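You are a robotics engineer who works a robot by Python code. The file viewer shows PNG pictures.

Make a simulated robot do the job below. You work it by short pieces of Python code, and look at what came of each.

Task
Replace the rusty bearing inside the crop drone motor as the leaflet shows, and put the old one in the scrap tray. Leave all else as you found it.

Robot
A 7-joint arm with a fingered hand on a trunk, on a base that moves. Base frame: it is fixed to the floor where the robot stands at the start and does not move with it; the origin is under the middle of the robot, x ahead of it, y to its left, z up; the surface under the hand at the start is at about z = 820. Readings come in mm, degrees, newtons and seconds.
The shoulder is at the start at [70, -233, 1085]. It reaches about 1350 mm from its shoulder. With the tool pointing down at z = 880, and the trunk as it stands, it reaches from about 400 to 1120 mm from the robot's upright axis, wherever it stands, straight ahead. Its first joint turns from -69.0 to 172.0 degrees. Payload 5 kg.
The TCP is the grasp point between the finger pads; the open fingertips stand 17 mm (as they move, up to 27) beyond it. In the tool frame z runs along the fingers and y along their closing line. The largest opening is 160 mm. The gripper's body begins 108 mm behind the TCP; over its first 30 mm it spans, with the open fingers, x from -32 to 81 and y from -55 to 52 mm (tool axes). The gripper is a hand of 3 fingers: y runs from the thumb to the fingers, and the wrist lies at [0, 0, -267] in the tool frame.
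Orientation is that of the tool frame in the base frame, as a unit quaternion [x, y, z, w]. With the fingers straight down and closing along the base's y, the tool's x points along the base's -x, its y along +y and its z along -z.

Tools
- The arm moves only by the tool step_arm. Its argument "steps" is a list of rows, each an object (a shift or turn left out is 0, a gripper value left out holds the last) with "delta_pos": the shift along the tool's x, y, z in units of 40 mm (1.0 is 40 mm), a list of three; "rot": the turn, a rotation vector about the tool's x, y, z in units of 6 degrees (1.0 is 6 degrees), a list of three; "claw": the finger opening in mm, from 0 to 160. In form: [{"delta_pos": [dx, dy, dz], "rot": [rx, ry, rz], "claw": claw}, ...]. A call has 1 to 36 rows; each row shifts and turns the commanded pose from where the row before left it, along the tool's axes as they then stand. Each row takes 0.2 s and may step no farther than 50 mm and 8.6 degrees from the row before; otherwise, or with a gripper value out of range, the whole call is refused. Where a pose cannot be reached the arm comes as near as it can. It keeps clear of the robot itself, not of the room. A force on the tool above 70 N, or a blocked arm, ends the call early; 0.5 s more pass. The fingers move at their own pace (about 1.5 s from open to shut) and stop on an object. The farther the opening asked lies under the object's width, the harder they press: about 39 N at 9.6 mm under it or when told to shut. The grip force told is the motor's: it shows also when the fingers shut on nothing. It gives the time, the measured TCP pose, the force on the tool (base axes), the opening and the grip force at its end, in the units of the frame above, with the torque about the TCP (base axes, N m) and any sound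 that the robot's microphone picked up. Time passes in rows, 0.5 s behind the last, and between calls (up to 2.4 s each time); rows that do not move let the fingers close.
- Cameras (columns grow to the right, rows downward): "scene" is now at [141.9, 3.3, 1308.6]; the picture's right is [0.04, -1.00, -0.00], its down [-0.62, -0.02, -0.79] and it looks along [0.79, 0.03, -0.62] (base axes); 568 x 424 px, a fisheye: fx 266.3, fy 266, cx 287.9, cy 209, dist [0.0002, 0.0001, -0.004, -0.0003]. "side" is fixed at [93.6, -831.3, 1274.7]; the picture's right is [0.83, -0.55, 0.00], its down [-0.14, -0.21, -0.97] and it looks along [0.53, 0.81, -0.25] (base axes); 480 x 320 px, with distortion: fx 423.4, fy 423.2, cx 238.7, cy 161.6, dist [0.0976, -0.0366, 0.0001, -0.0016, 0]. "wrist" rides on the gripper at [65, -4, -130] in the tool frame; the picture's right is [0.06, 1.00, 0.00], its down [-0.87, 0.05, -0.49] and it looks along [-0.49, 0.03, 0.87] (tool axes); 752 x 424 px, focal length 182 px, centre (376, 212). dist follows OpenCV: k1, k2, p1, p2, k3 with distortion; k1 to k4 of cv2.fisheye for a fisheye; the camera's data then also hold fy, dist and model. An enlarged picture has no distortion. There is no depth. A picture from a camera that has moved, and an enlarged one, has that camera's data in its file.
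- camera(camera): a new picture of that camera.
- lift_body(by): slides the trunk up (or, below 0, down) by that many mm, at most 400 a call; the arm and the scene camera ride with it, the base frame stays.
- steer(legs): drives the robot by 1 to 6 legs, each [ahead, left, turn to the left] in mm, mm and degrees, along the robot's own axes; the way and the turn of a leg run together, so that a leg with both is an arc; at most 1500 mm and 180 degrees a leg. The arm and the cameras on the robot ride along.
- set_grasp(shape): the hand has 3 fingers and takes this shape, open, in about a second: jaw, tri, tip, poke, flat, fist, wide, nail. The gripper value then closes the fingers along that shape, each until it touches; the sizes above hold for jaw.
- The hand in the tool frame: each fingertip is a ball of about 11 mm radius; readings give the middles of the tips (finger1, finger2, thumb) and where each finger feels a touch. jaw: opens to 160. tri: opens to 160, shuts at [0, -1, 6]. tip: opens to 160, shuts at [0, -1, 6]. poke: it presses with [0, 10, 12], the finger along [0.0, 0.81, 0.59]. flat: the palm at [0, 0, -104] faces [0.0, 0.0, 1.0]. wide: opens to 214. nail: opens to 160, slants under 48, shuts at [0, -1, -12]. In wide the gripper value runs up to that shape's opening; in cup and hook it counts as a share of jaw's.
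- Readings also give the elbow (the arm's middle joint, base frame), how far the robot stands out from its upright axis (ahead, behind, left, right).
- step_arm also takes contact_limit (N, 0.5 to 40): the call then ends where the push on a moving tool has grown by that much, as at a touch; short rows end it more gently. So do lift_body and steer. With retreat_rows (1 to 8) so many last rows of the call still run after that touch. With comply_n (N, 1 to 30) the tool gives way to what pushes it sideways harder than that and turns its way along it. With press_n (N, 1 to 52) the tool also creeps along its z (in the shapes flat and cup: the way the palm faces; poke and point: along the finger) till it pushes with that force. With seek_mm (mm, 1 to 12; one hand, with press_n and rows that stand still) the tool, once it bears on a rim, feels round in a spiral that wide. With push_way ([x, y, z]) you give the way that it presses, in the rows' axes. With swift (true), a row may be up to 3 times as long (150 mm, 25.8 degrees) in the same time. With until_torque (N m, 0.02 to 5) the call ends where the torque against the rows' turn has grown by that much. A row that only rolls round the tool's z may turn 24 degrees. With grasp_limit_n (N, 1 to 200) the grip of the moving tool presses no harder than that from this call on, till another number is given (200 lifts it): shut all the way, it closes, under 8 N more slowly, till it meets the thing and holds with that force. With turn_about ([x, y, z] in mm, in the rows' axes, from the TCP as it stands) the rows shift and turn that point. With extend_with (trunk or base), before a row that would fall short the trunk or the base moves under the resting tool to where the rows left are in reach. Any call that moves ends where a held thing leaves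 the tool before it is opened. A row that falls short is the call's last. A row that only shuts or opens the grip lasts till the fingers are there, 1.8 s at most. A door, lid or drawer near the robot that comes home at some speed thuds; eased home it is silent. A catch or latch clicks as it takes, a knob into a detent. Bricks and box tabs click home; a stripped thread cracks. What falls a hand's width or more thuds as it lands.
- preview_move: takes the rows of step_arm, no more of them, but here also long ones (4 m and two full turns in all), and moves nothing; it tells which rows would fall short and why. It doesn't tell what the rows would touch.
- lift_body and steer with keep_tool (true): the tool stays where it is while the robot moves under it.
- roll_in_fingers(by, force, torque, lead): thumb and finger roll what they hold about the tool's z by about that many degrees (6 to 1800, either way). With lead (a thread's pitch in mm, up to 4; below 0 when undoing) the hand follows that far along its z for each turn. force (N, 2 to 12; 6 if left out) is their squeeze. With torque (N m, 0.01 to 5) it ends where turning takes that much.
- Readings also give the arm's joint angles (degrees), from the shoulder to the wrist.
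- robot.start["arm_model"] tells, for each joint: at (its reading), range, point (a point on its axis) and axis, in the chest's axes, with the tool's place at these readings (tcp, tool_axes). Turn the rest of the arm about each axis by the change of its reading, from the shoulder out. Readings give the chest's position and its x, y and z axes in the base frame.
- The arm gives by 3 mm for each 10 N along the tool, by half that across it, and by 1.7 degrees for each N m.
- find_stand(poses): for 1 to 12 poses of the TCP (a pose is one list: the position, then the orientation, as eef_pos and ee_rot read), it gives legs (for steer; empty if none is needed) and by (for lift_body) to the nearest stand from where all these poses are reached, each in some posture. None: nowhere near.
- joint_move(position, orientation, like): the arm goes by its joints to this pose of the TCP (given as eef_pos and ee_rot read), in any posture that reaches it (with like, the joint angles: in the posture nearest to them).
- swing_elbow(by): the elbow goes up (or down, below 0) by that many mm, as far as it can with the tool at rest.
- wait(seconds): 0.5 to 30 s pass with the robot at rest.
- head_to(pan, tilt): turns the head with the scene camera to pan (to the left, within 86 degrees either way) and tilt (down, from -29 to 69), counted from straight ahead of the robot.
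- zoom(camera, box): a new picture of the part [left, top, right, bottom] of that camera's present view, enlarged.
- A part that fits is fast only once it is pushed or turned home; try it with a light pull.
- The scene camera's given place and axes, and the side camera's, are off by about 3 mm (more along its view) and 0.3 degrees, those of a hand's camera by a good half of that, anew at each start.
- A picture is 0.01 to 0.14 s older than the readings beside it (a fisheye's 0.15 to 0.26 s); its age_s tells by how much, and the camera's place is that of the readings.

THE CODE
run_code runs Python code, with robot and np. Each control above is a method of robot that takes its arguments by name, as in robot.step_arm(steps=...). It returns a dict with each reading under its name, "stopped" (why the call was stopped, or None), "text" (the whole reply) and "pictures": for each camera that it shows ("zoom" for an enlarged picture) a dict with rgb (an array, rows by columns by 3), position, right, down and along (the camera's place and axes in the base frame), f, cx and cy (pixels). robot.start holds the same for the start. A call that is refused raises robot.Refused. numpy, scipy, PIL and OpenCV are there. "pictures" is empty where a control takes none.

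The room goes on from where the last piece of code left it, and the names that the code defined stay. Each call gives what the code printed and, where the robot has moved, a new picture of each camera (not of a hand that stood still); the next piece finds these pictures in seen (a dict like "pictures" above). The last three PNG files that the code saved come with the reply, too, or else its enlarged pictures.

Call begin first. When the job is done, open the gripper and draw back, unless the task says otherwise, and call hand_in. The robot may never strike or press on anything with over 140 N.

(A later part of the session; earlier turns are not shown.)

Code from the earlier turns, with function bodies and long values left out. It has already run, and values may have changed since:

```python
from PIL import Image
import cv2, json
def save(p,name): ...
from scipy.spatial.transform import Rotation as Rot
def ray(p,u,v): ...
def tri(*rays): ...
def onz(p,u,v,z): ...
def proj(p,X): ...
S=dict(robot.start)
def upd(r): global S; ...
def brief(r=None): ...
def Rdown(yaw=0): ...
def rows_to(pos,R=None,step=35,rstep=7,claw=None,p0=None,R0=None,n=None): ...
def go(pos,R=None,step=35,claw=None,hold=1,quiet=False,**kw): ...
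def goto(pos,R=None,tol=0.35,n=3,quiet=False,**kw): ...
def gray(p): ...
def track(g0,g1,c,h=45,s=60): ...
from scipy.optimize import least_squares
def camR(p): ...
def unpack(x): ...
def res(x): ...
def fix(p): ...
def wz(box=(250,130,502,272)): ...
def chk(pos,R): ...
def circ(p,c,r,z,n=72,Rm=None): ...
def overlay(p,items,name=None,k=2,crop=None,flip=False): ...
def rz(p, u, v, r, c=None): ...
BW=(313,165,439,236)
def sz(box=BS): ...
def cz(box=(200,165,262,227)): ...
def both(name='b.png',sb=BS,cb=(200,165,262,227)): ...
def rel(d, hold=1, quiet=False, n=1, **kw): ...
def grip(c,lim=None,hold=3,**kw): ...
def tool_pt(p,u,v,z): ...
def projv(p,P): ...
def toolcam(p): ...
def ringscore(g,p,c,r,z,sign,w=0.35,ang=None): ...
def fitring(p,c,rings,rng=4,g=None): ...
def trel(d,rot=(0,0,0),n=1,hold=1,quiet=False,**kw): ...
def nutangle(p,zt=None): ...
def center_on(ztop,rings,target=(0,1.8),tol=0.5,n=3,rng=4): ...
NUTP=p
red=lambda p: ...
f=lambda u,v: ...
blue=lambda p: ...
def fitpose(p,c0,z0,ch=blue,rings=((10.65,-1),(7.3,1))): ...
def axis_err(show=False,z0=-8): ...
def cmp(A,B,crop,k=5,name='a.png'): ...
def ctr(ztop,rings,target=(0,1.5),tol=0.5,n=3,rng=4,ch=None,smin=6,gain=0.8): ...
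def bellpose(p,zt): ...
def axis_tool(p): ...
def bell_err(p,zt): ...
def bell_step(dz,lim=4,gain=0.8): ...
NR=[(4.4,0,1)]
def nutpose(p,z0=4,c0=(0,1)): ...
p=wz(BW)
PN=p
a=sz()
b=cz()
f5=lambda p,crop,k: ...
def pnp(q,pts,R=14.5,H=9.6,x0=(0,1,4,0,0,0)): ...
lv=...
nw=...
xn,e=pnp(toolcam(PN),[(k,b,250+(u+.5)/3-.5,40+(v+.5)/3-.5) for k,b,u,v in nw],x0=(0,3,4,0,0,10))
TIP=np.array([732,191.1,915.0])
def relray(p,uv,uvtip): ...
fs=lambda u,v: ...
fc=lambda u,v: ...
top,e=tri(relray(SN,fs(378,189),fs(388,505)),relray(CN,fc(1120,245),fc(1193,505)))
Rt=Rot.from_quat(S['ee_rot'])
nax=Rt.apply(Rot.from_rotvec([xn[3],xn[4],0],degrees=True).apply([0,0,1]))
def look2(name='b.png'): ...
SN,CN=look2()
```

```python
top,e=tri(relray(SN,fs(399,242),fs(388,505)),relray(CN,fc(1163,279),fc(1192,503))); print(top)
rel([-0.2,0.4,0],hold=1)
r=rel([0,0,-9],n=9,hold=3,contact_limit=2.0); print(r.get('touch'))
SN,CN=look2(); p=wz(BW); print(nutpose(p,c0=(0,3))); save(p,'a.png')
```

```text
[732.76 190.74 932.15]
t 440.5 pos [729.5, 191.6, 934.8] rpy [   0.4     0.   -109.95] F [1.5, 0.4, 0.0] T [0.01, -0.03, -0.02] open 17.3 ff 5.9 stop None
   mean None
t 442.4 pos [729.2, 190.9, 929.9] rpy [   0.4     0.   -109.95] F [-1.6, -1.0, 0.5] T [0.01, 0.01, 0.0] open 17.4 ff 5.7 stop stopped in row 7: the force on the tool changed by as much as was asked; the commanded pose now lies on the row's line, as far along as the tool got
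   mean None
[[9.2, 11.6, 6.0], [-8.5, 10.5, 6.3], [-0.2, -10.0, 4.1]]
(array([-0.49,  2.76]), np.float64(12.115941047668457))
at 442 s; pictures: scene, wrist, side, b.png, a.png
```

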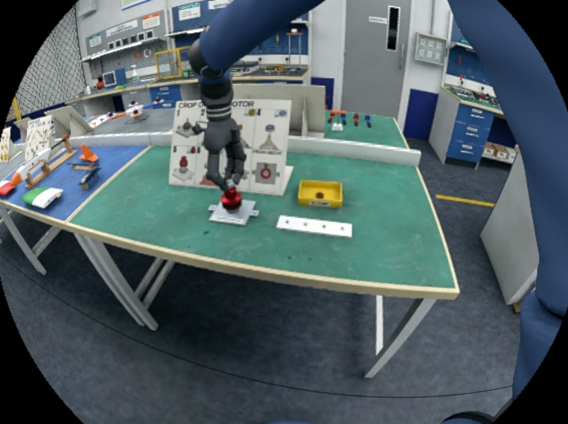

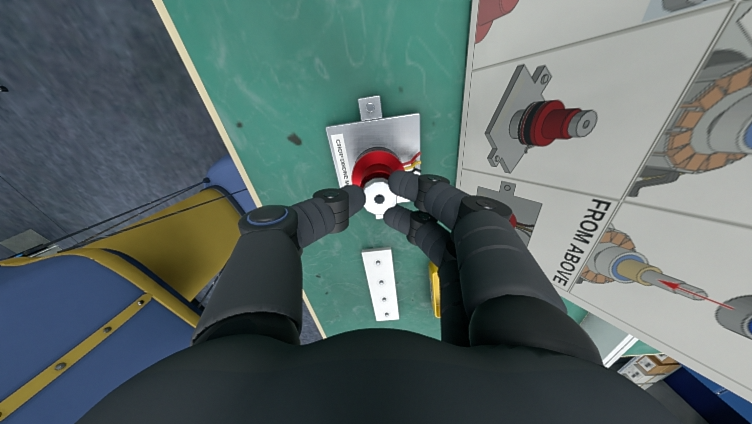

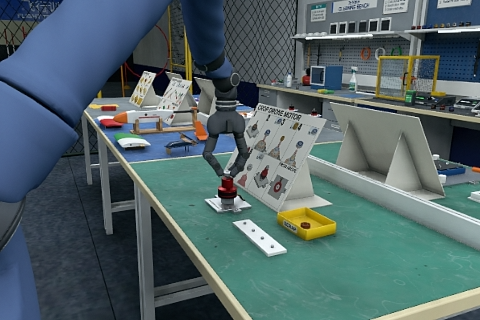

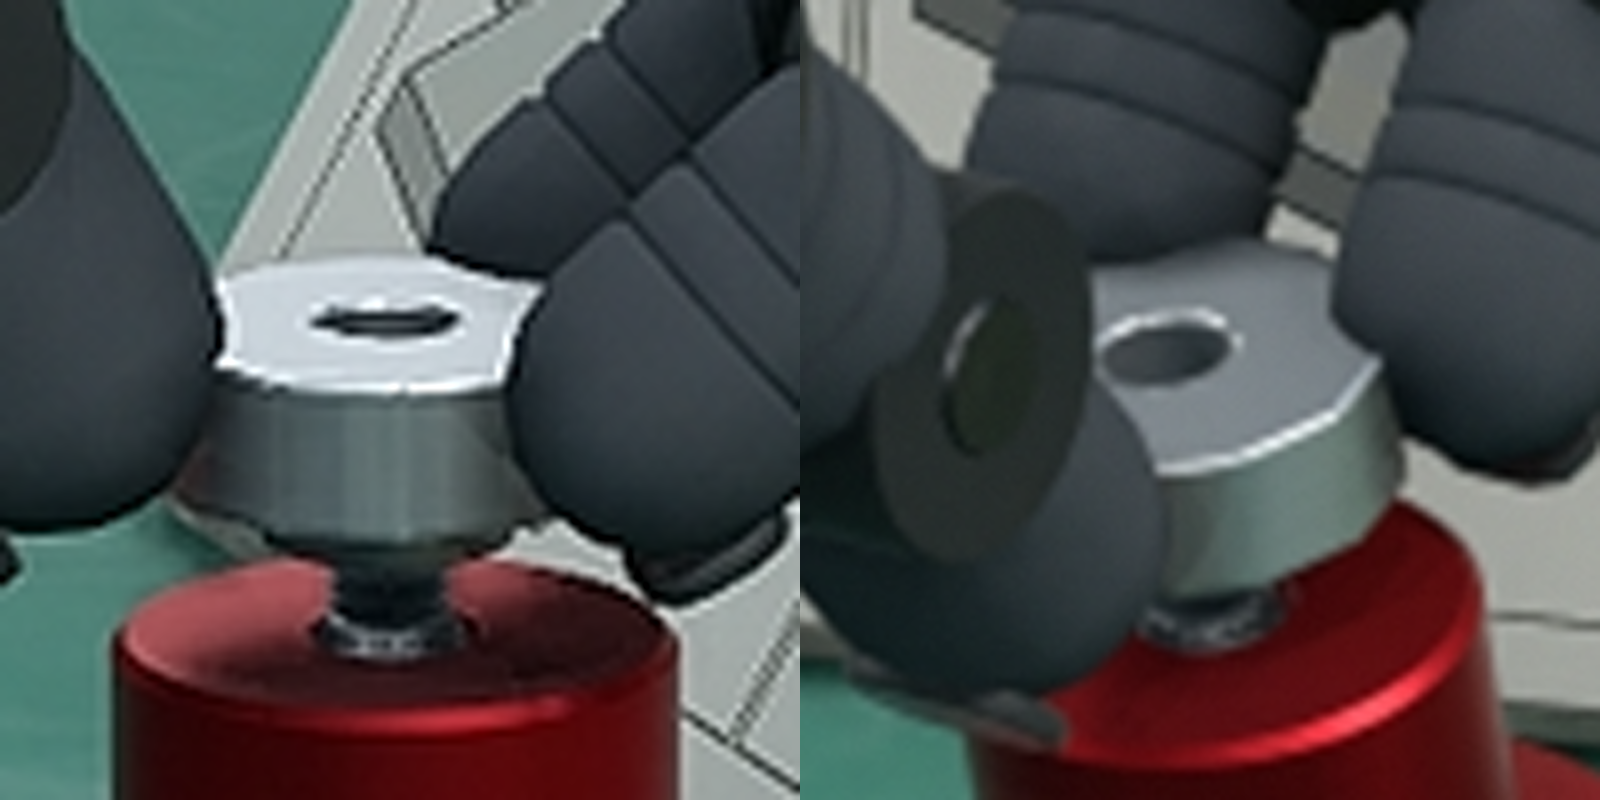

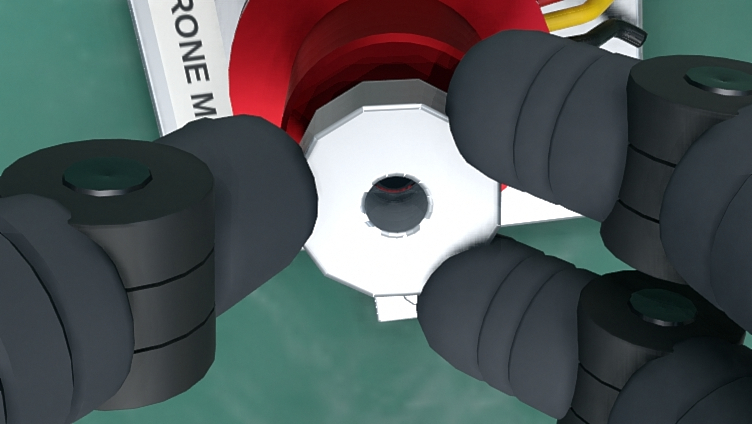

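```python
for i in range(5):
    r=upd(robot.step_arm(steps=[{'rot':[0,0,10/6]}]*6+[{}]*3,turn_about=[-0.1,2.7,10],press_n=2)); brief()
    p=wz(BW); print('   ',r.get('mean force'),nutpose(p,c0=(0,3)),S['joint angles'][6],nutangle(p,4)[1], [k for k in r if 'sound' in k])
    if r['stopped'] or np.linalg.norm(r.get('mean force',[0,0,0])[:2])>4 or abs(r['wrist_torque'][2])>0.12: break
SN,CN=look2(); save(p,'a.png')
```

```text
t 444.3 pos [730.9, 192.6, 929.2] rpy [   0.34    0.17 -169.79] F [-1.8, 3.3, 2.5] T [0.01, 0.01, 0.01] open 17.7 ff 6.0 stop None
    [-1.97, 1.86, 2.22] (array([-0.9 ,  2.04]), np.float64(9.02464485168457)) -94.1 21.5 []
t 446.3 pos [733.6, 192.3, 929.3] rpy [ -0.29  -0.29 129.95] F [-0.8, 3.4, 1.6] T [0.02, 0.02, 0.03] open 17.9 ff 5.6 stop None
    [-1.43, 3.61, 2.23] (array([-1.29,  2.44]), np.float64(9.632288932800293)) -40.3 20.5 []
t 448.3 pos [734.9, 189.8, 929.1] rpy [ 0.24 -0.37 70.05] F [0.3, 3.3, 1.4] T [0.04, 0.02, 0.01] open 17.9 ff 6.5 stop None
    [-0.19, 3.88, 1.41] (array([-1.53,  3.35]), np.float64(11.123498916625977)) 15.5 21.0 []
t 450.3 pos [732.7, 187.2, 929.2] rpy [ 0.34 -0.34 10.1 ] F [0.3, 1.2, 1.0] T [0.02, -0.02, 0.04] open 17.9 ff 5.8 stop None
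    [1.71, 2.06, 2.1] (array([-1.34,  3.68]), np.float64(9.036808967590332)) 73.5 20.0 []
t 452.3 pos [729.6, 189.1, 928.3] rpy [  0.59  -0.12 -49.65] F [-0.9, 2.2, 2.7] T [0.03, -0.05, 0.01] open 17.9 ff 6.2 stop None
    [-1.47, 2.24, 1.6] (array([-1.15,  3.66]), np.float64(11.154035568237305)) 133.5 19.5 []
at 452 s; pictures: scene, wrist, side, b.png, a.png
```

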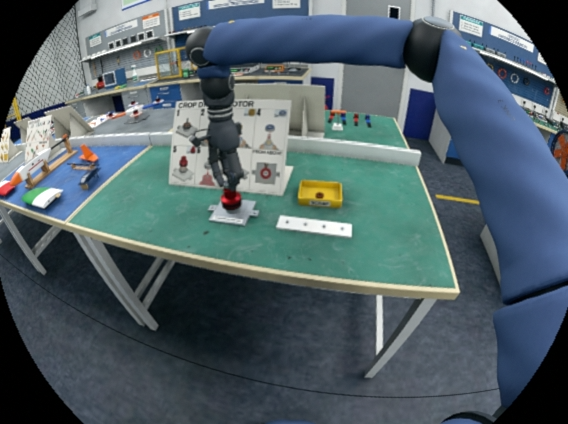

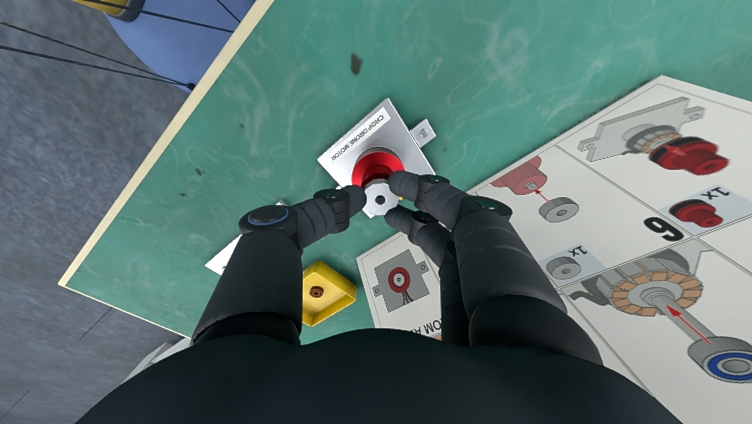

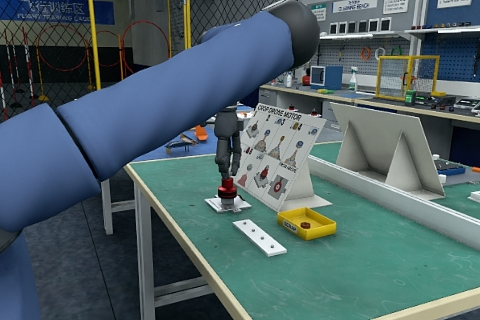

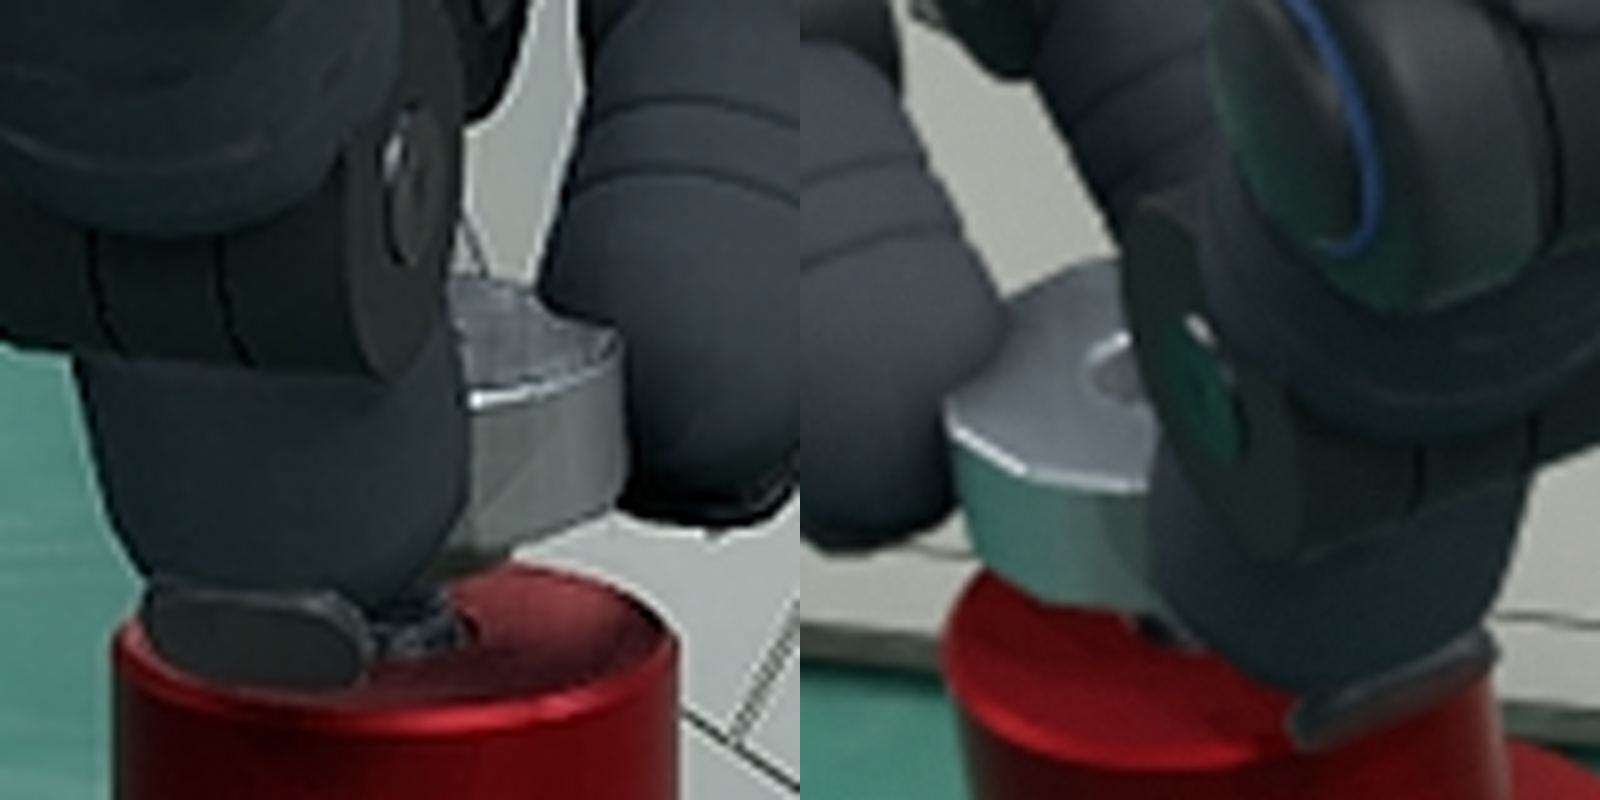

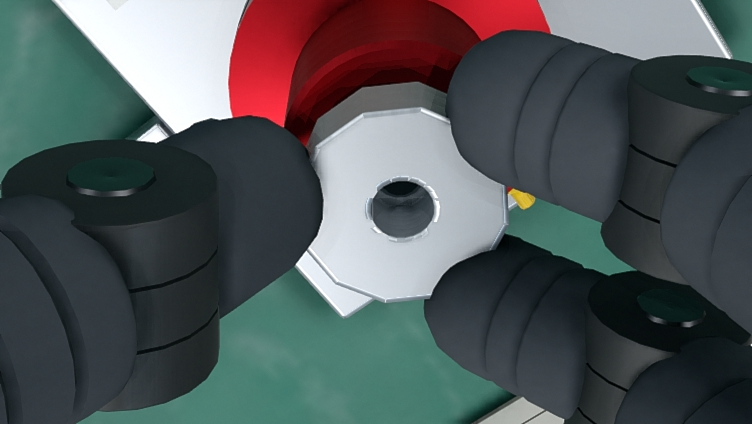

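```python
rel([-0.3,0.4,0.5],hold=4)
r=rel([0,0,1.5],n=2,hold=4); print(r.get('touch'))
p=wz(BW); print(nutpose(p,c0=(0,3)))
SN,CN=look2()
r=rel([0,0,-1.3],n=1,hold=3)
```

```text
t 453.4 pos [729.6, 189.3, 928.6] rpy [  0.71  -0.24 -49.54] F [-1.6, -0.3, 0.5] T [0.05, -0.01, 0.01] open 17.9 ff 5.7 stop None
   mean [-0.77, 1.08, 1.11]
t 454.7 pos [729.2, 188.3, 929.6] rpy [  0.71  -0.24 -49.54] F [0.4, 1.4, -2.3] T [-0.02, -0.01, 0.01] open 17.7 ff 6.5 stop None
   mean [0.06, 1.15, -1.85]
[[8.2, 12.9, 6.5], [-8.4, 11.8, 5.9], [0.6, -9.9, 3.5]]
(array([-0.91,  3.56]), np.float64(11.244162559509277))
t 455.6 pos [729.2, 188.1, 929.5] rpy [  0.47  -0.24 -49.54] F [-0.7, 2.0, -2.1] T [0.03, 0.02, 0.08] open 17.6 ff 6.1 stop None
   mean [-0.34, 2.42, -1.64]
at 456 s; pictures: scene, wrist, side, b.png
```

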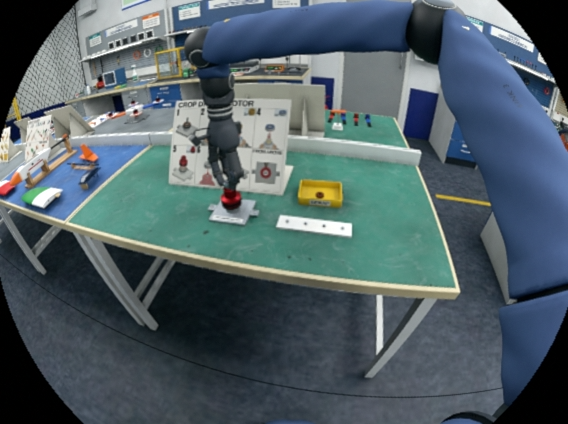

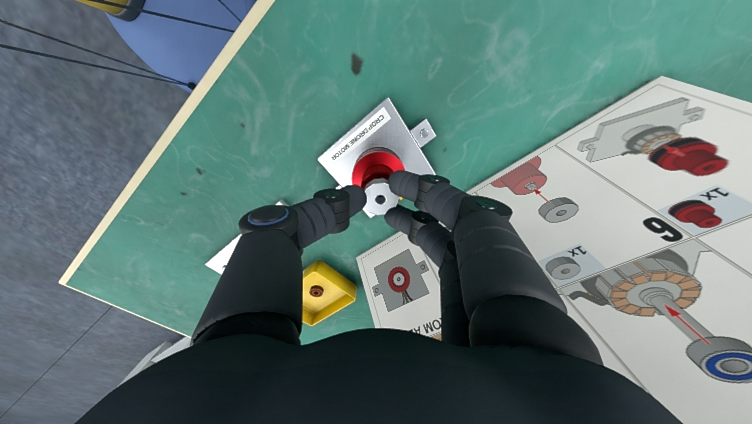

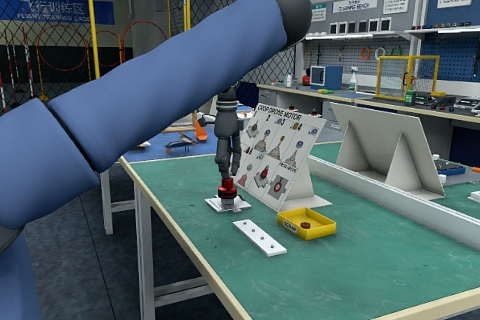

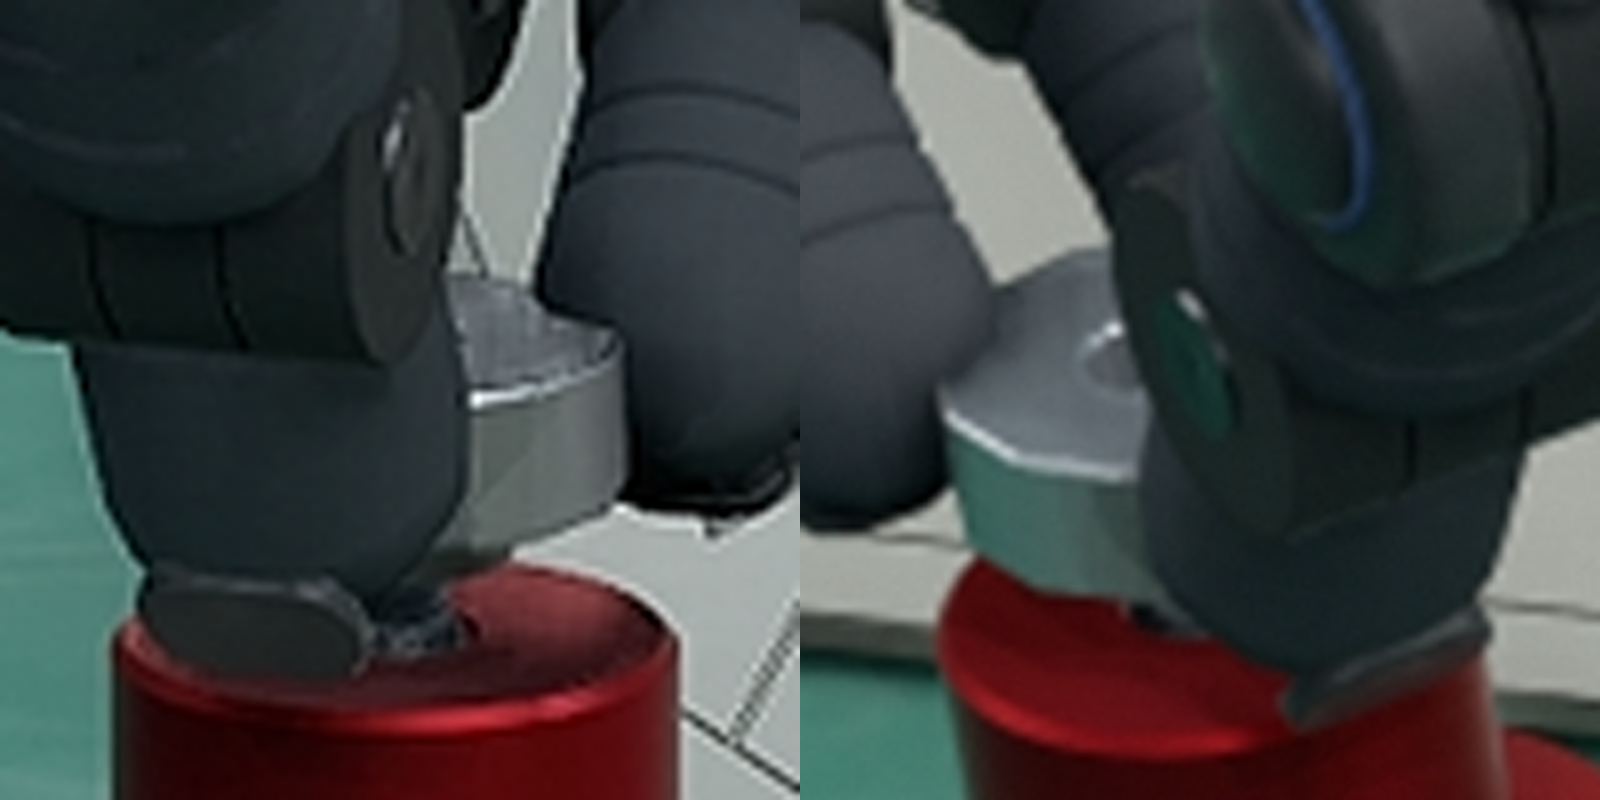

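```python
grip(31,hold=2)
q,c,zt=ctr(926,NR,target=(0,0.5),tol=0.7,n=4); brief()
r=upd(robot.roll_in_fingers(by=900,force=6,lead=1.25,torque=0.1)); print(r['text'])
SN,CN=look2(); p=wz(BW); save(p,'a.png')
```

```text
t 457.2 pos [728.9, 189.1, 929.5] rpy [  0.47  -0.24 -49.54] F [0.2, -1.1, 0.3] T [0.01, -0.02, 0.04] open 31.7 ff 0.1 stop None
   mean [-0.19, 0.81, -0.33] [[14.8, 26.2, 6.2], [-15.8, 25.9, 6.4], [-0.4, -26.7, 3.9]] []
  centre [0.04 4.04] 11.1 z 929.5
  centre [-0.18  0.97] 10.9 z 928.7
t 458.0 pos [731.5, 190.0, 928.7] rpy [  0.59  -0.24 -49.54] F [0.7, 0.1, 0.6] T [0.02, -0.03, 0.02] open 31.7 ff 0.1 stop None
time_s: 516.1
eef_pos: [730.5, 191.4, 924.9]
ee_rot: [0.423, 0.906, 0.002, 0.003]
contact_force: [0.5, -0.6, 0.3]
mean force: [-0.31, 0.35, -0.24]
wrist_torque: [-0.01, 0.01, -0.02]
opening: 23.6
finger_force: 0.0
shape: tip
fingertips: [[15.1, 23.8, 6.8], [-15.2, 22.6, 6.1], [0.2, -23.4, 5.1]]
joint angles: [113.9, 2.3, -98.6, 86.7, -83.6, 23.6, 133.9]
elbow: [591.6, -221.6, 1306.5]
trunk travel left (down, up): [-474.0, 466.0]
robot x, y, heading: [1.6, 3.2, -0.1]
stands out: [804.0, 280.0, 280.0, 313.0]
chest position: [5.7, 0.1, 1083.3]
chest axes: [[1.0, 0.0, -0.0049], [0.0, 1.0, 0.0011], [0.0049, -0.0011, 1.0]]
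head pan, tilt: [2.3, 37.8]
fingers rolled: 900.0
strokes: 6
at 516 s; pictures: scene, wrist, side, b.png, a.png
```

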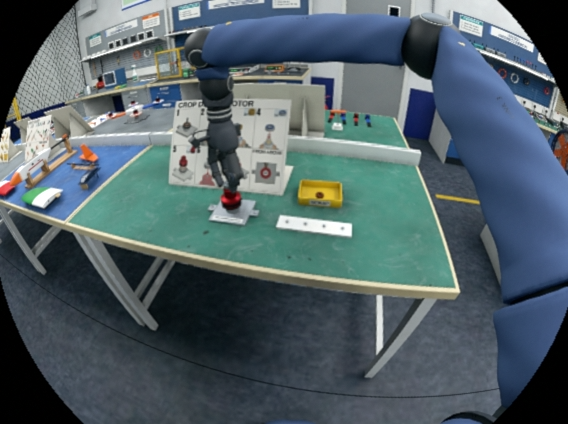

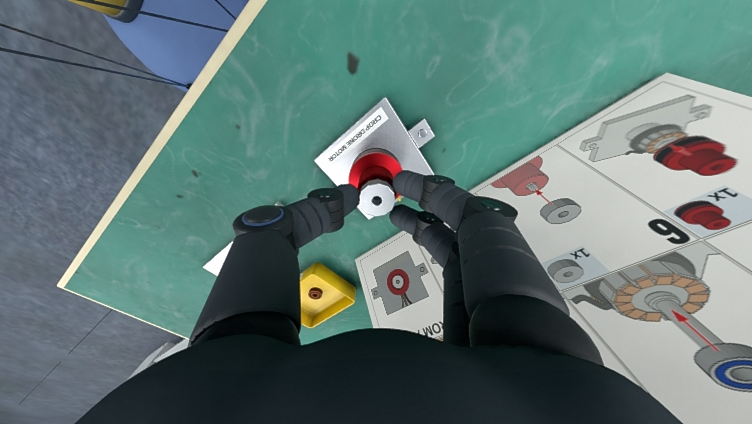

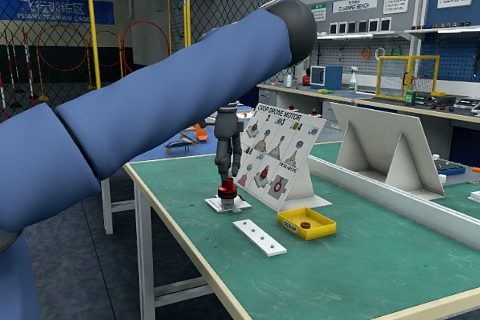

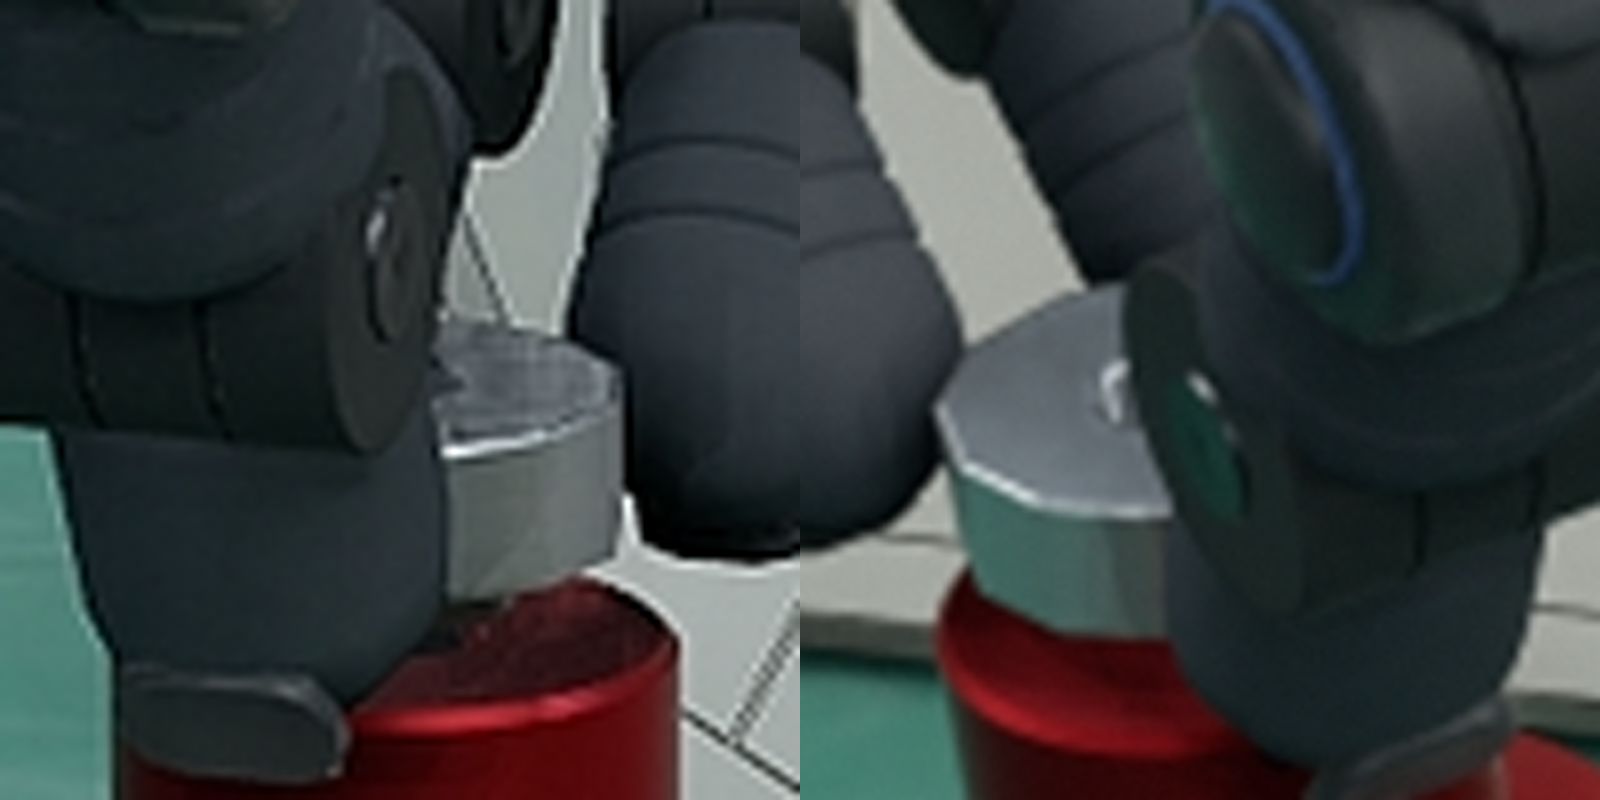

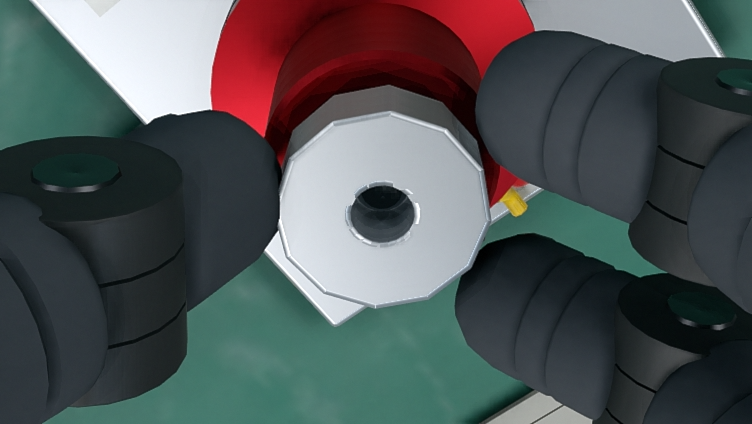

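```python
grip(33,hold=1)
rel([0,0,0.8],hold=0,quiet=True)
trel([0,0,0],(0,0,-290),n=20,hold=3,turn_about=[-0.8,0.8,0])
q,c,zt=ctr(922.8,NR,target=(0,2.0),tol=0.7,n=4); brief(); print(S['joint angles'])
SN,CN=look2()
grip(0,8,hold=3); grip(0,12,hold=2)
p=wz(BW); c,s=nutpose(p,z0=S['eef_pos'][2]-922.8,c0=(0,2)); print(c); save(p,'a.png')
```

```text
t 517.1 pos [730.5, 191.4, 925.0] rpy [  0.24  -0.35 -50.05] F [0.0, 0.2, 0.1] T [0.02, 0.04, -0.02] open 31.3 ff 0.1 stop None
   mean [-0.05, -0.31, 0.27] [[14.8, 27.2, 7.6], [-15.1, 27.2, 5.6], [0.0, -28.1, 5.8]] []
t 522.4 pos [733.1, 193.0, 924.7] rpy [   0.42    0.   -120.  ] F [-0.1, 0.2, -0.6] T [-0.01, 0.0, 0.02] open 31.0 ff 0.1 stop None
   mean [-0.12, -0.14, -0.27]
  centre [-1.82  0.27] 11.9 z 924.7
  centre [0.17 1.69] 11.8 z 924.6
t 523.1 pos [729.9, 192.1, 924.6] rpy [   0.69    0.14 -120.  ] F [0.6, 0.0, -0.5] T [0.01, -0.02, -0.02] open 31.0 ff 0.1 stop None
[136.3, -6.2, -130.7, 92.9, -40.8, 43.2, -138.3]
t 525.2 pos [728.5, 192.1, 925.1] rpy [   0.69    0.14 -120.1 ] F [0.6, 1.1, -0.5] T [-0.02, -0.04, -0.03] open 15.0 ff 7.1 stop None
   mean [-0.32, 0.68, -0.07] [[15.2, 18.0, 6.9], [-15.1, 18.1, 6.1], [-0.1, -20.3, 5.1]] [('touch', [[9.5, 12.8, 6.8], [-7.5, 12.1, 6.0], [-1.6, -10.9, 5.2]])]
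t 526.0 pos [728.6, 192.1, 925.0] rpy [   0.69    0.14 -120.1 ] F [0.6, 1.5, -0.2] T [0.04, -0.04, -0.01] open 14.8 ff 11.5 stop None
   mean [0.06, 1.17, 0.11] [[15.2, 18.0, 6.9], [-14.4, 16.9, 6.1], [-0.1, -19.4, 4.6]] [('touch', [[10.4, 12.2, 7.6], [-8.2, 12.4, 6.3], [-1.1, -10.9, 5.0]])]
[-0.1  2.3]
at 526 s; pictures: scene, wrist, side, b.png, a.png
```

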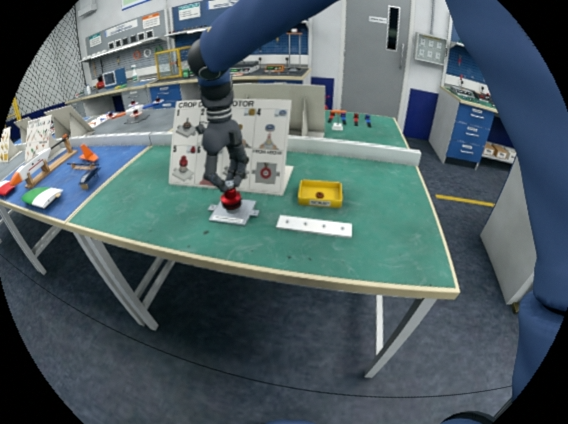

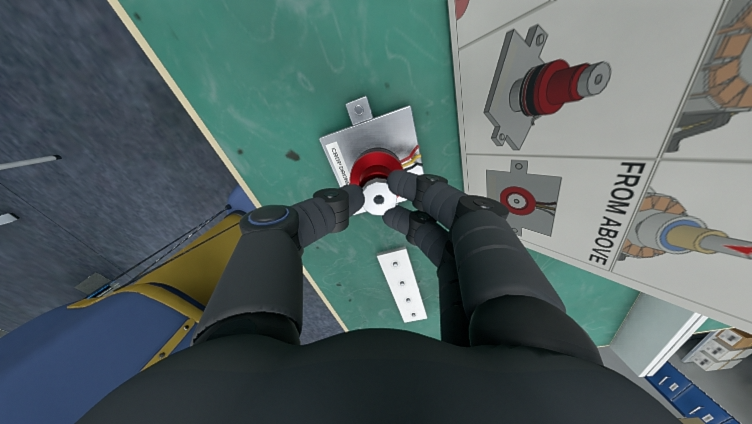

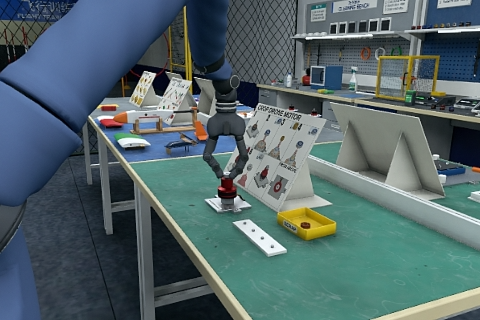

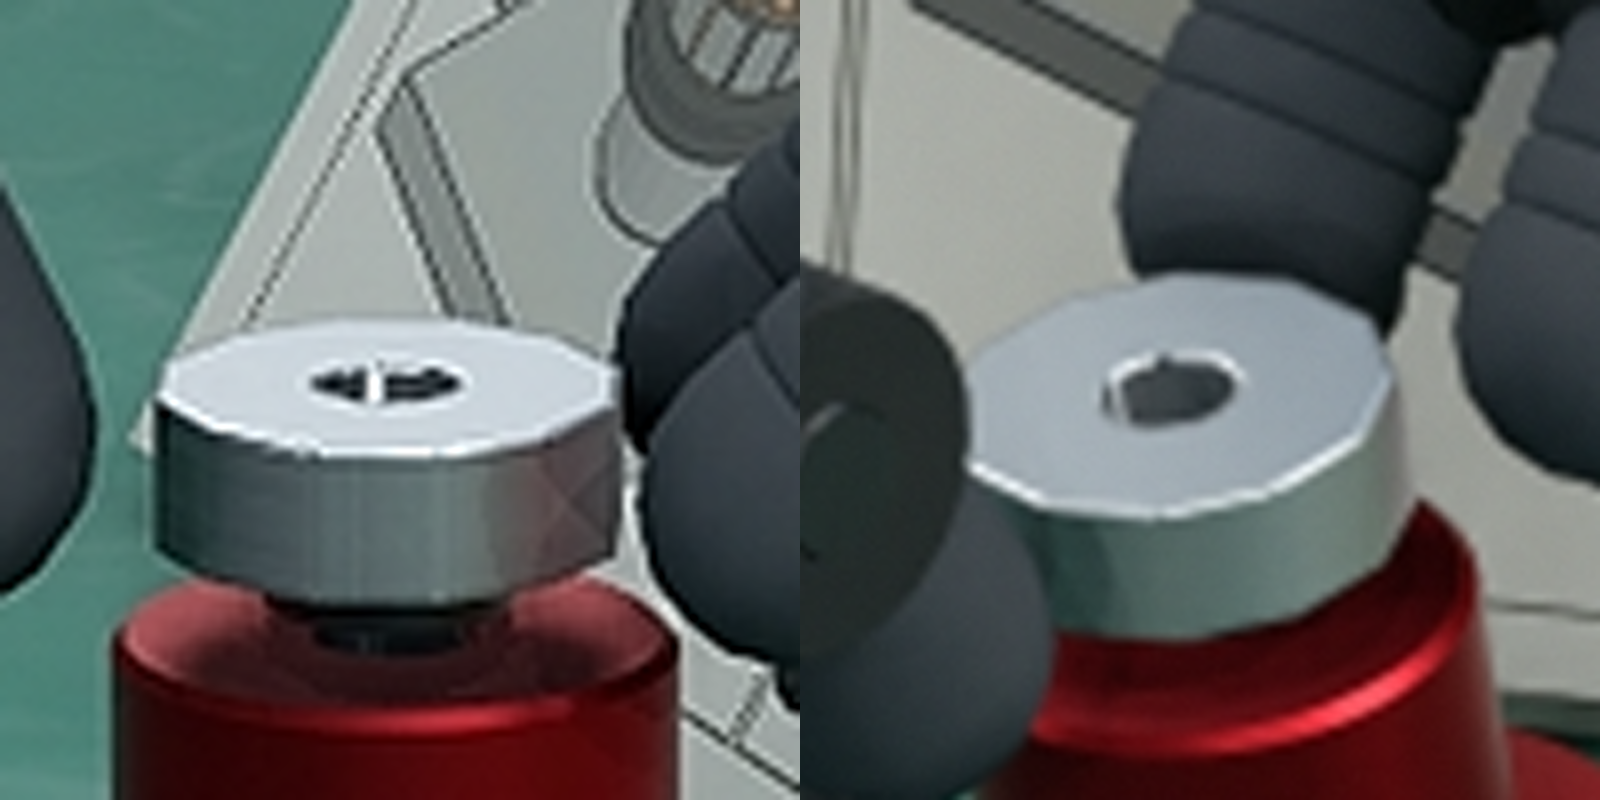

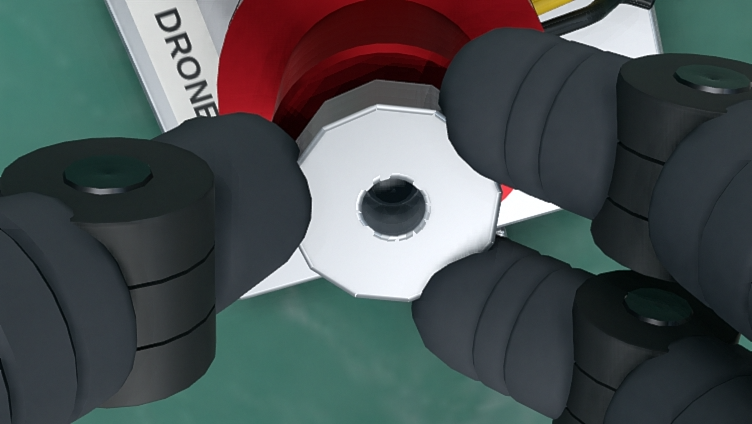

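```python
tot=0
for i in range(14):
    F=np.array(S.get('mean force') or S['contact_force']); d=np.clip(F*0.12,-0.5,0.5); d[2]=np.clip(F[2]*0.2,-0.4,0.4)
    dt_=Rot.from_quat(S['ee_rot']).inv().apply(d)/40
    r=upd(robot.step_arm(steps=[{'rot':[0,0,5/6],'delta_pos':dt_.tolist()}]+[{'rot':[0,0,5/6]}]*3+[{}]*3,turn_about=[-0.1,2.3,6],until_torque=0.12)); tot+=20
    p=wz(BW); print(tot,r['eef_pos'],r.get('mean force'),r['wrist_torque'],r['opening'],r['finger_force'],nutangle(p,2.5)[1:],round(r['joint angles'][6]),r['stopped'])
    if r['stopped'] or r['wrist_torque'][2]>0.1: break
print(r.get('touch')); SN,CN=look2(); save(p,'a.png')
```

```text
20 [729.0, 192.6, 925.2] [-0.95, 2.8, -0.24] [-0.04, 0.02, 0.02] 11.5 12.5 (np.float64(27.5), np.float64(12.6)) -121 None
40 [730.9, 193.8, 924.9] [0.21, 0.22, -0.37] [-0.04, 0.0, 0.03] 11.5 11.9 (np.float64(27.0), np.float64(22.9)) -103 None
60 [731.3, 193.5, 925.1] [-1.58, 1.04, -0.18] [0.02, 0.02, 0.05] 11.6 11.7 (np.float64(27.0), np.float64(3.1)) -86 None
80 [731.1, 193.6, 923.9] [-0.72, 3.19, 0.03] [0.02, 0.05, 0.03] 11.4 11.8 (np.float64(28.0), np.float64(12.0)) -68 None
100 [731.9, 193.7, 924.4] [0.63, 3.72, 0.2] [0.01, 0.01, 0.04] 11.5 12.2 (np.float64(26.5), np.float64(23.7)) -50 None
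120 [732.3, 193.2, 924.6] [0.3, 1.19, -0.35] [0.05, -0.01, -0.01] 12.6 11.1 (np.float64(25.5), np.float64(4.6)) -31 None
140 [733.6, 193.9, 923.6] [3.66, 1.81, -0.15] [0.03, -0.03, 0.01] 13.0 12.2 (np.float64(24.5), np.float64(15.5)) -12 None
160 [733.5, 191.1, 925.7] [3.92, 1.54, 0.2] [0.01, 0.0, 0.03] 12.9 12.0 (np.float64(24.0), np.float64(26.0)) 8 None
180 [734.1, 190.8, 924.5] [0.15, 1.77, -1.47] [0.06, -0.02, 0.01] 12.9 12.1 (np.float64(22.5), np.float64(7.9)) 28 None
200 [733.1, 189.6, 924.6] [2.36, 0.08, 0.08] [-0.02, -0.01, 0.01] 12.6 8.0 (np.float64(22.5), np.float64(17.7)) 48 None
220 [733.7, 189.0, 925.7] [0.33, -1.27, -0.59] [0.02, 0.03, 0.03] 12.7 8.6 (np.float64(24.5), np.float64(25.5)) 68 None
240 [731.4, 188.2, 925.0] [-0.9, -2.46, -0.02] [-0.02, 0.0, 0.12] 12.5 12.3 (np.float64(21.0), np.float64(9.1)) 88 None
[[9.7, 9.7, 5.6], [-10.0, 10.0, 4.1], [-0.1, -10.6, 5.7]]
at 545 s; pictures: scene, wrist, side, b.png, a.png
```

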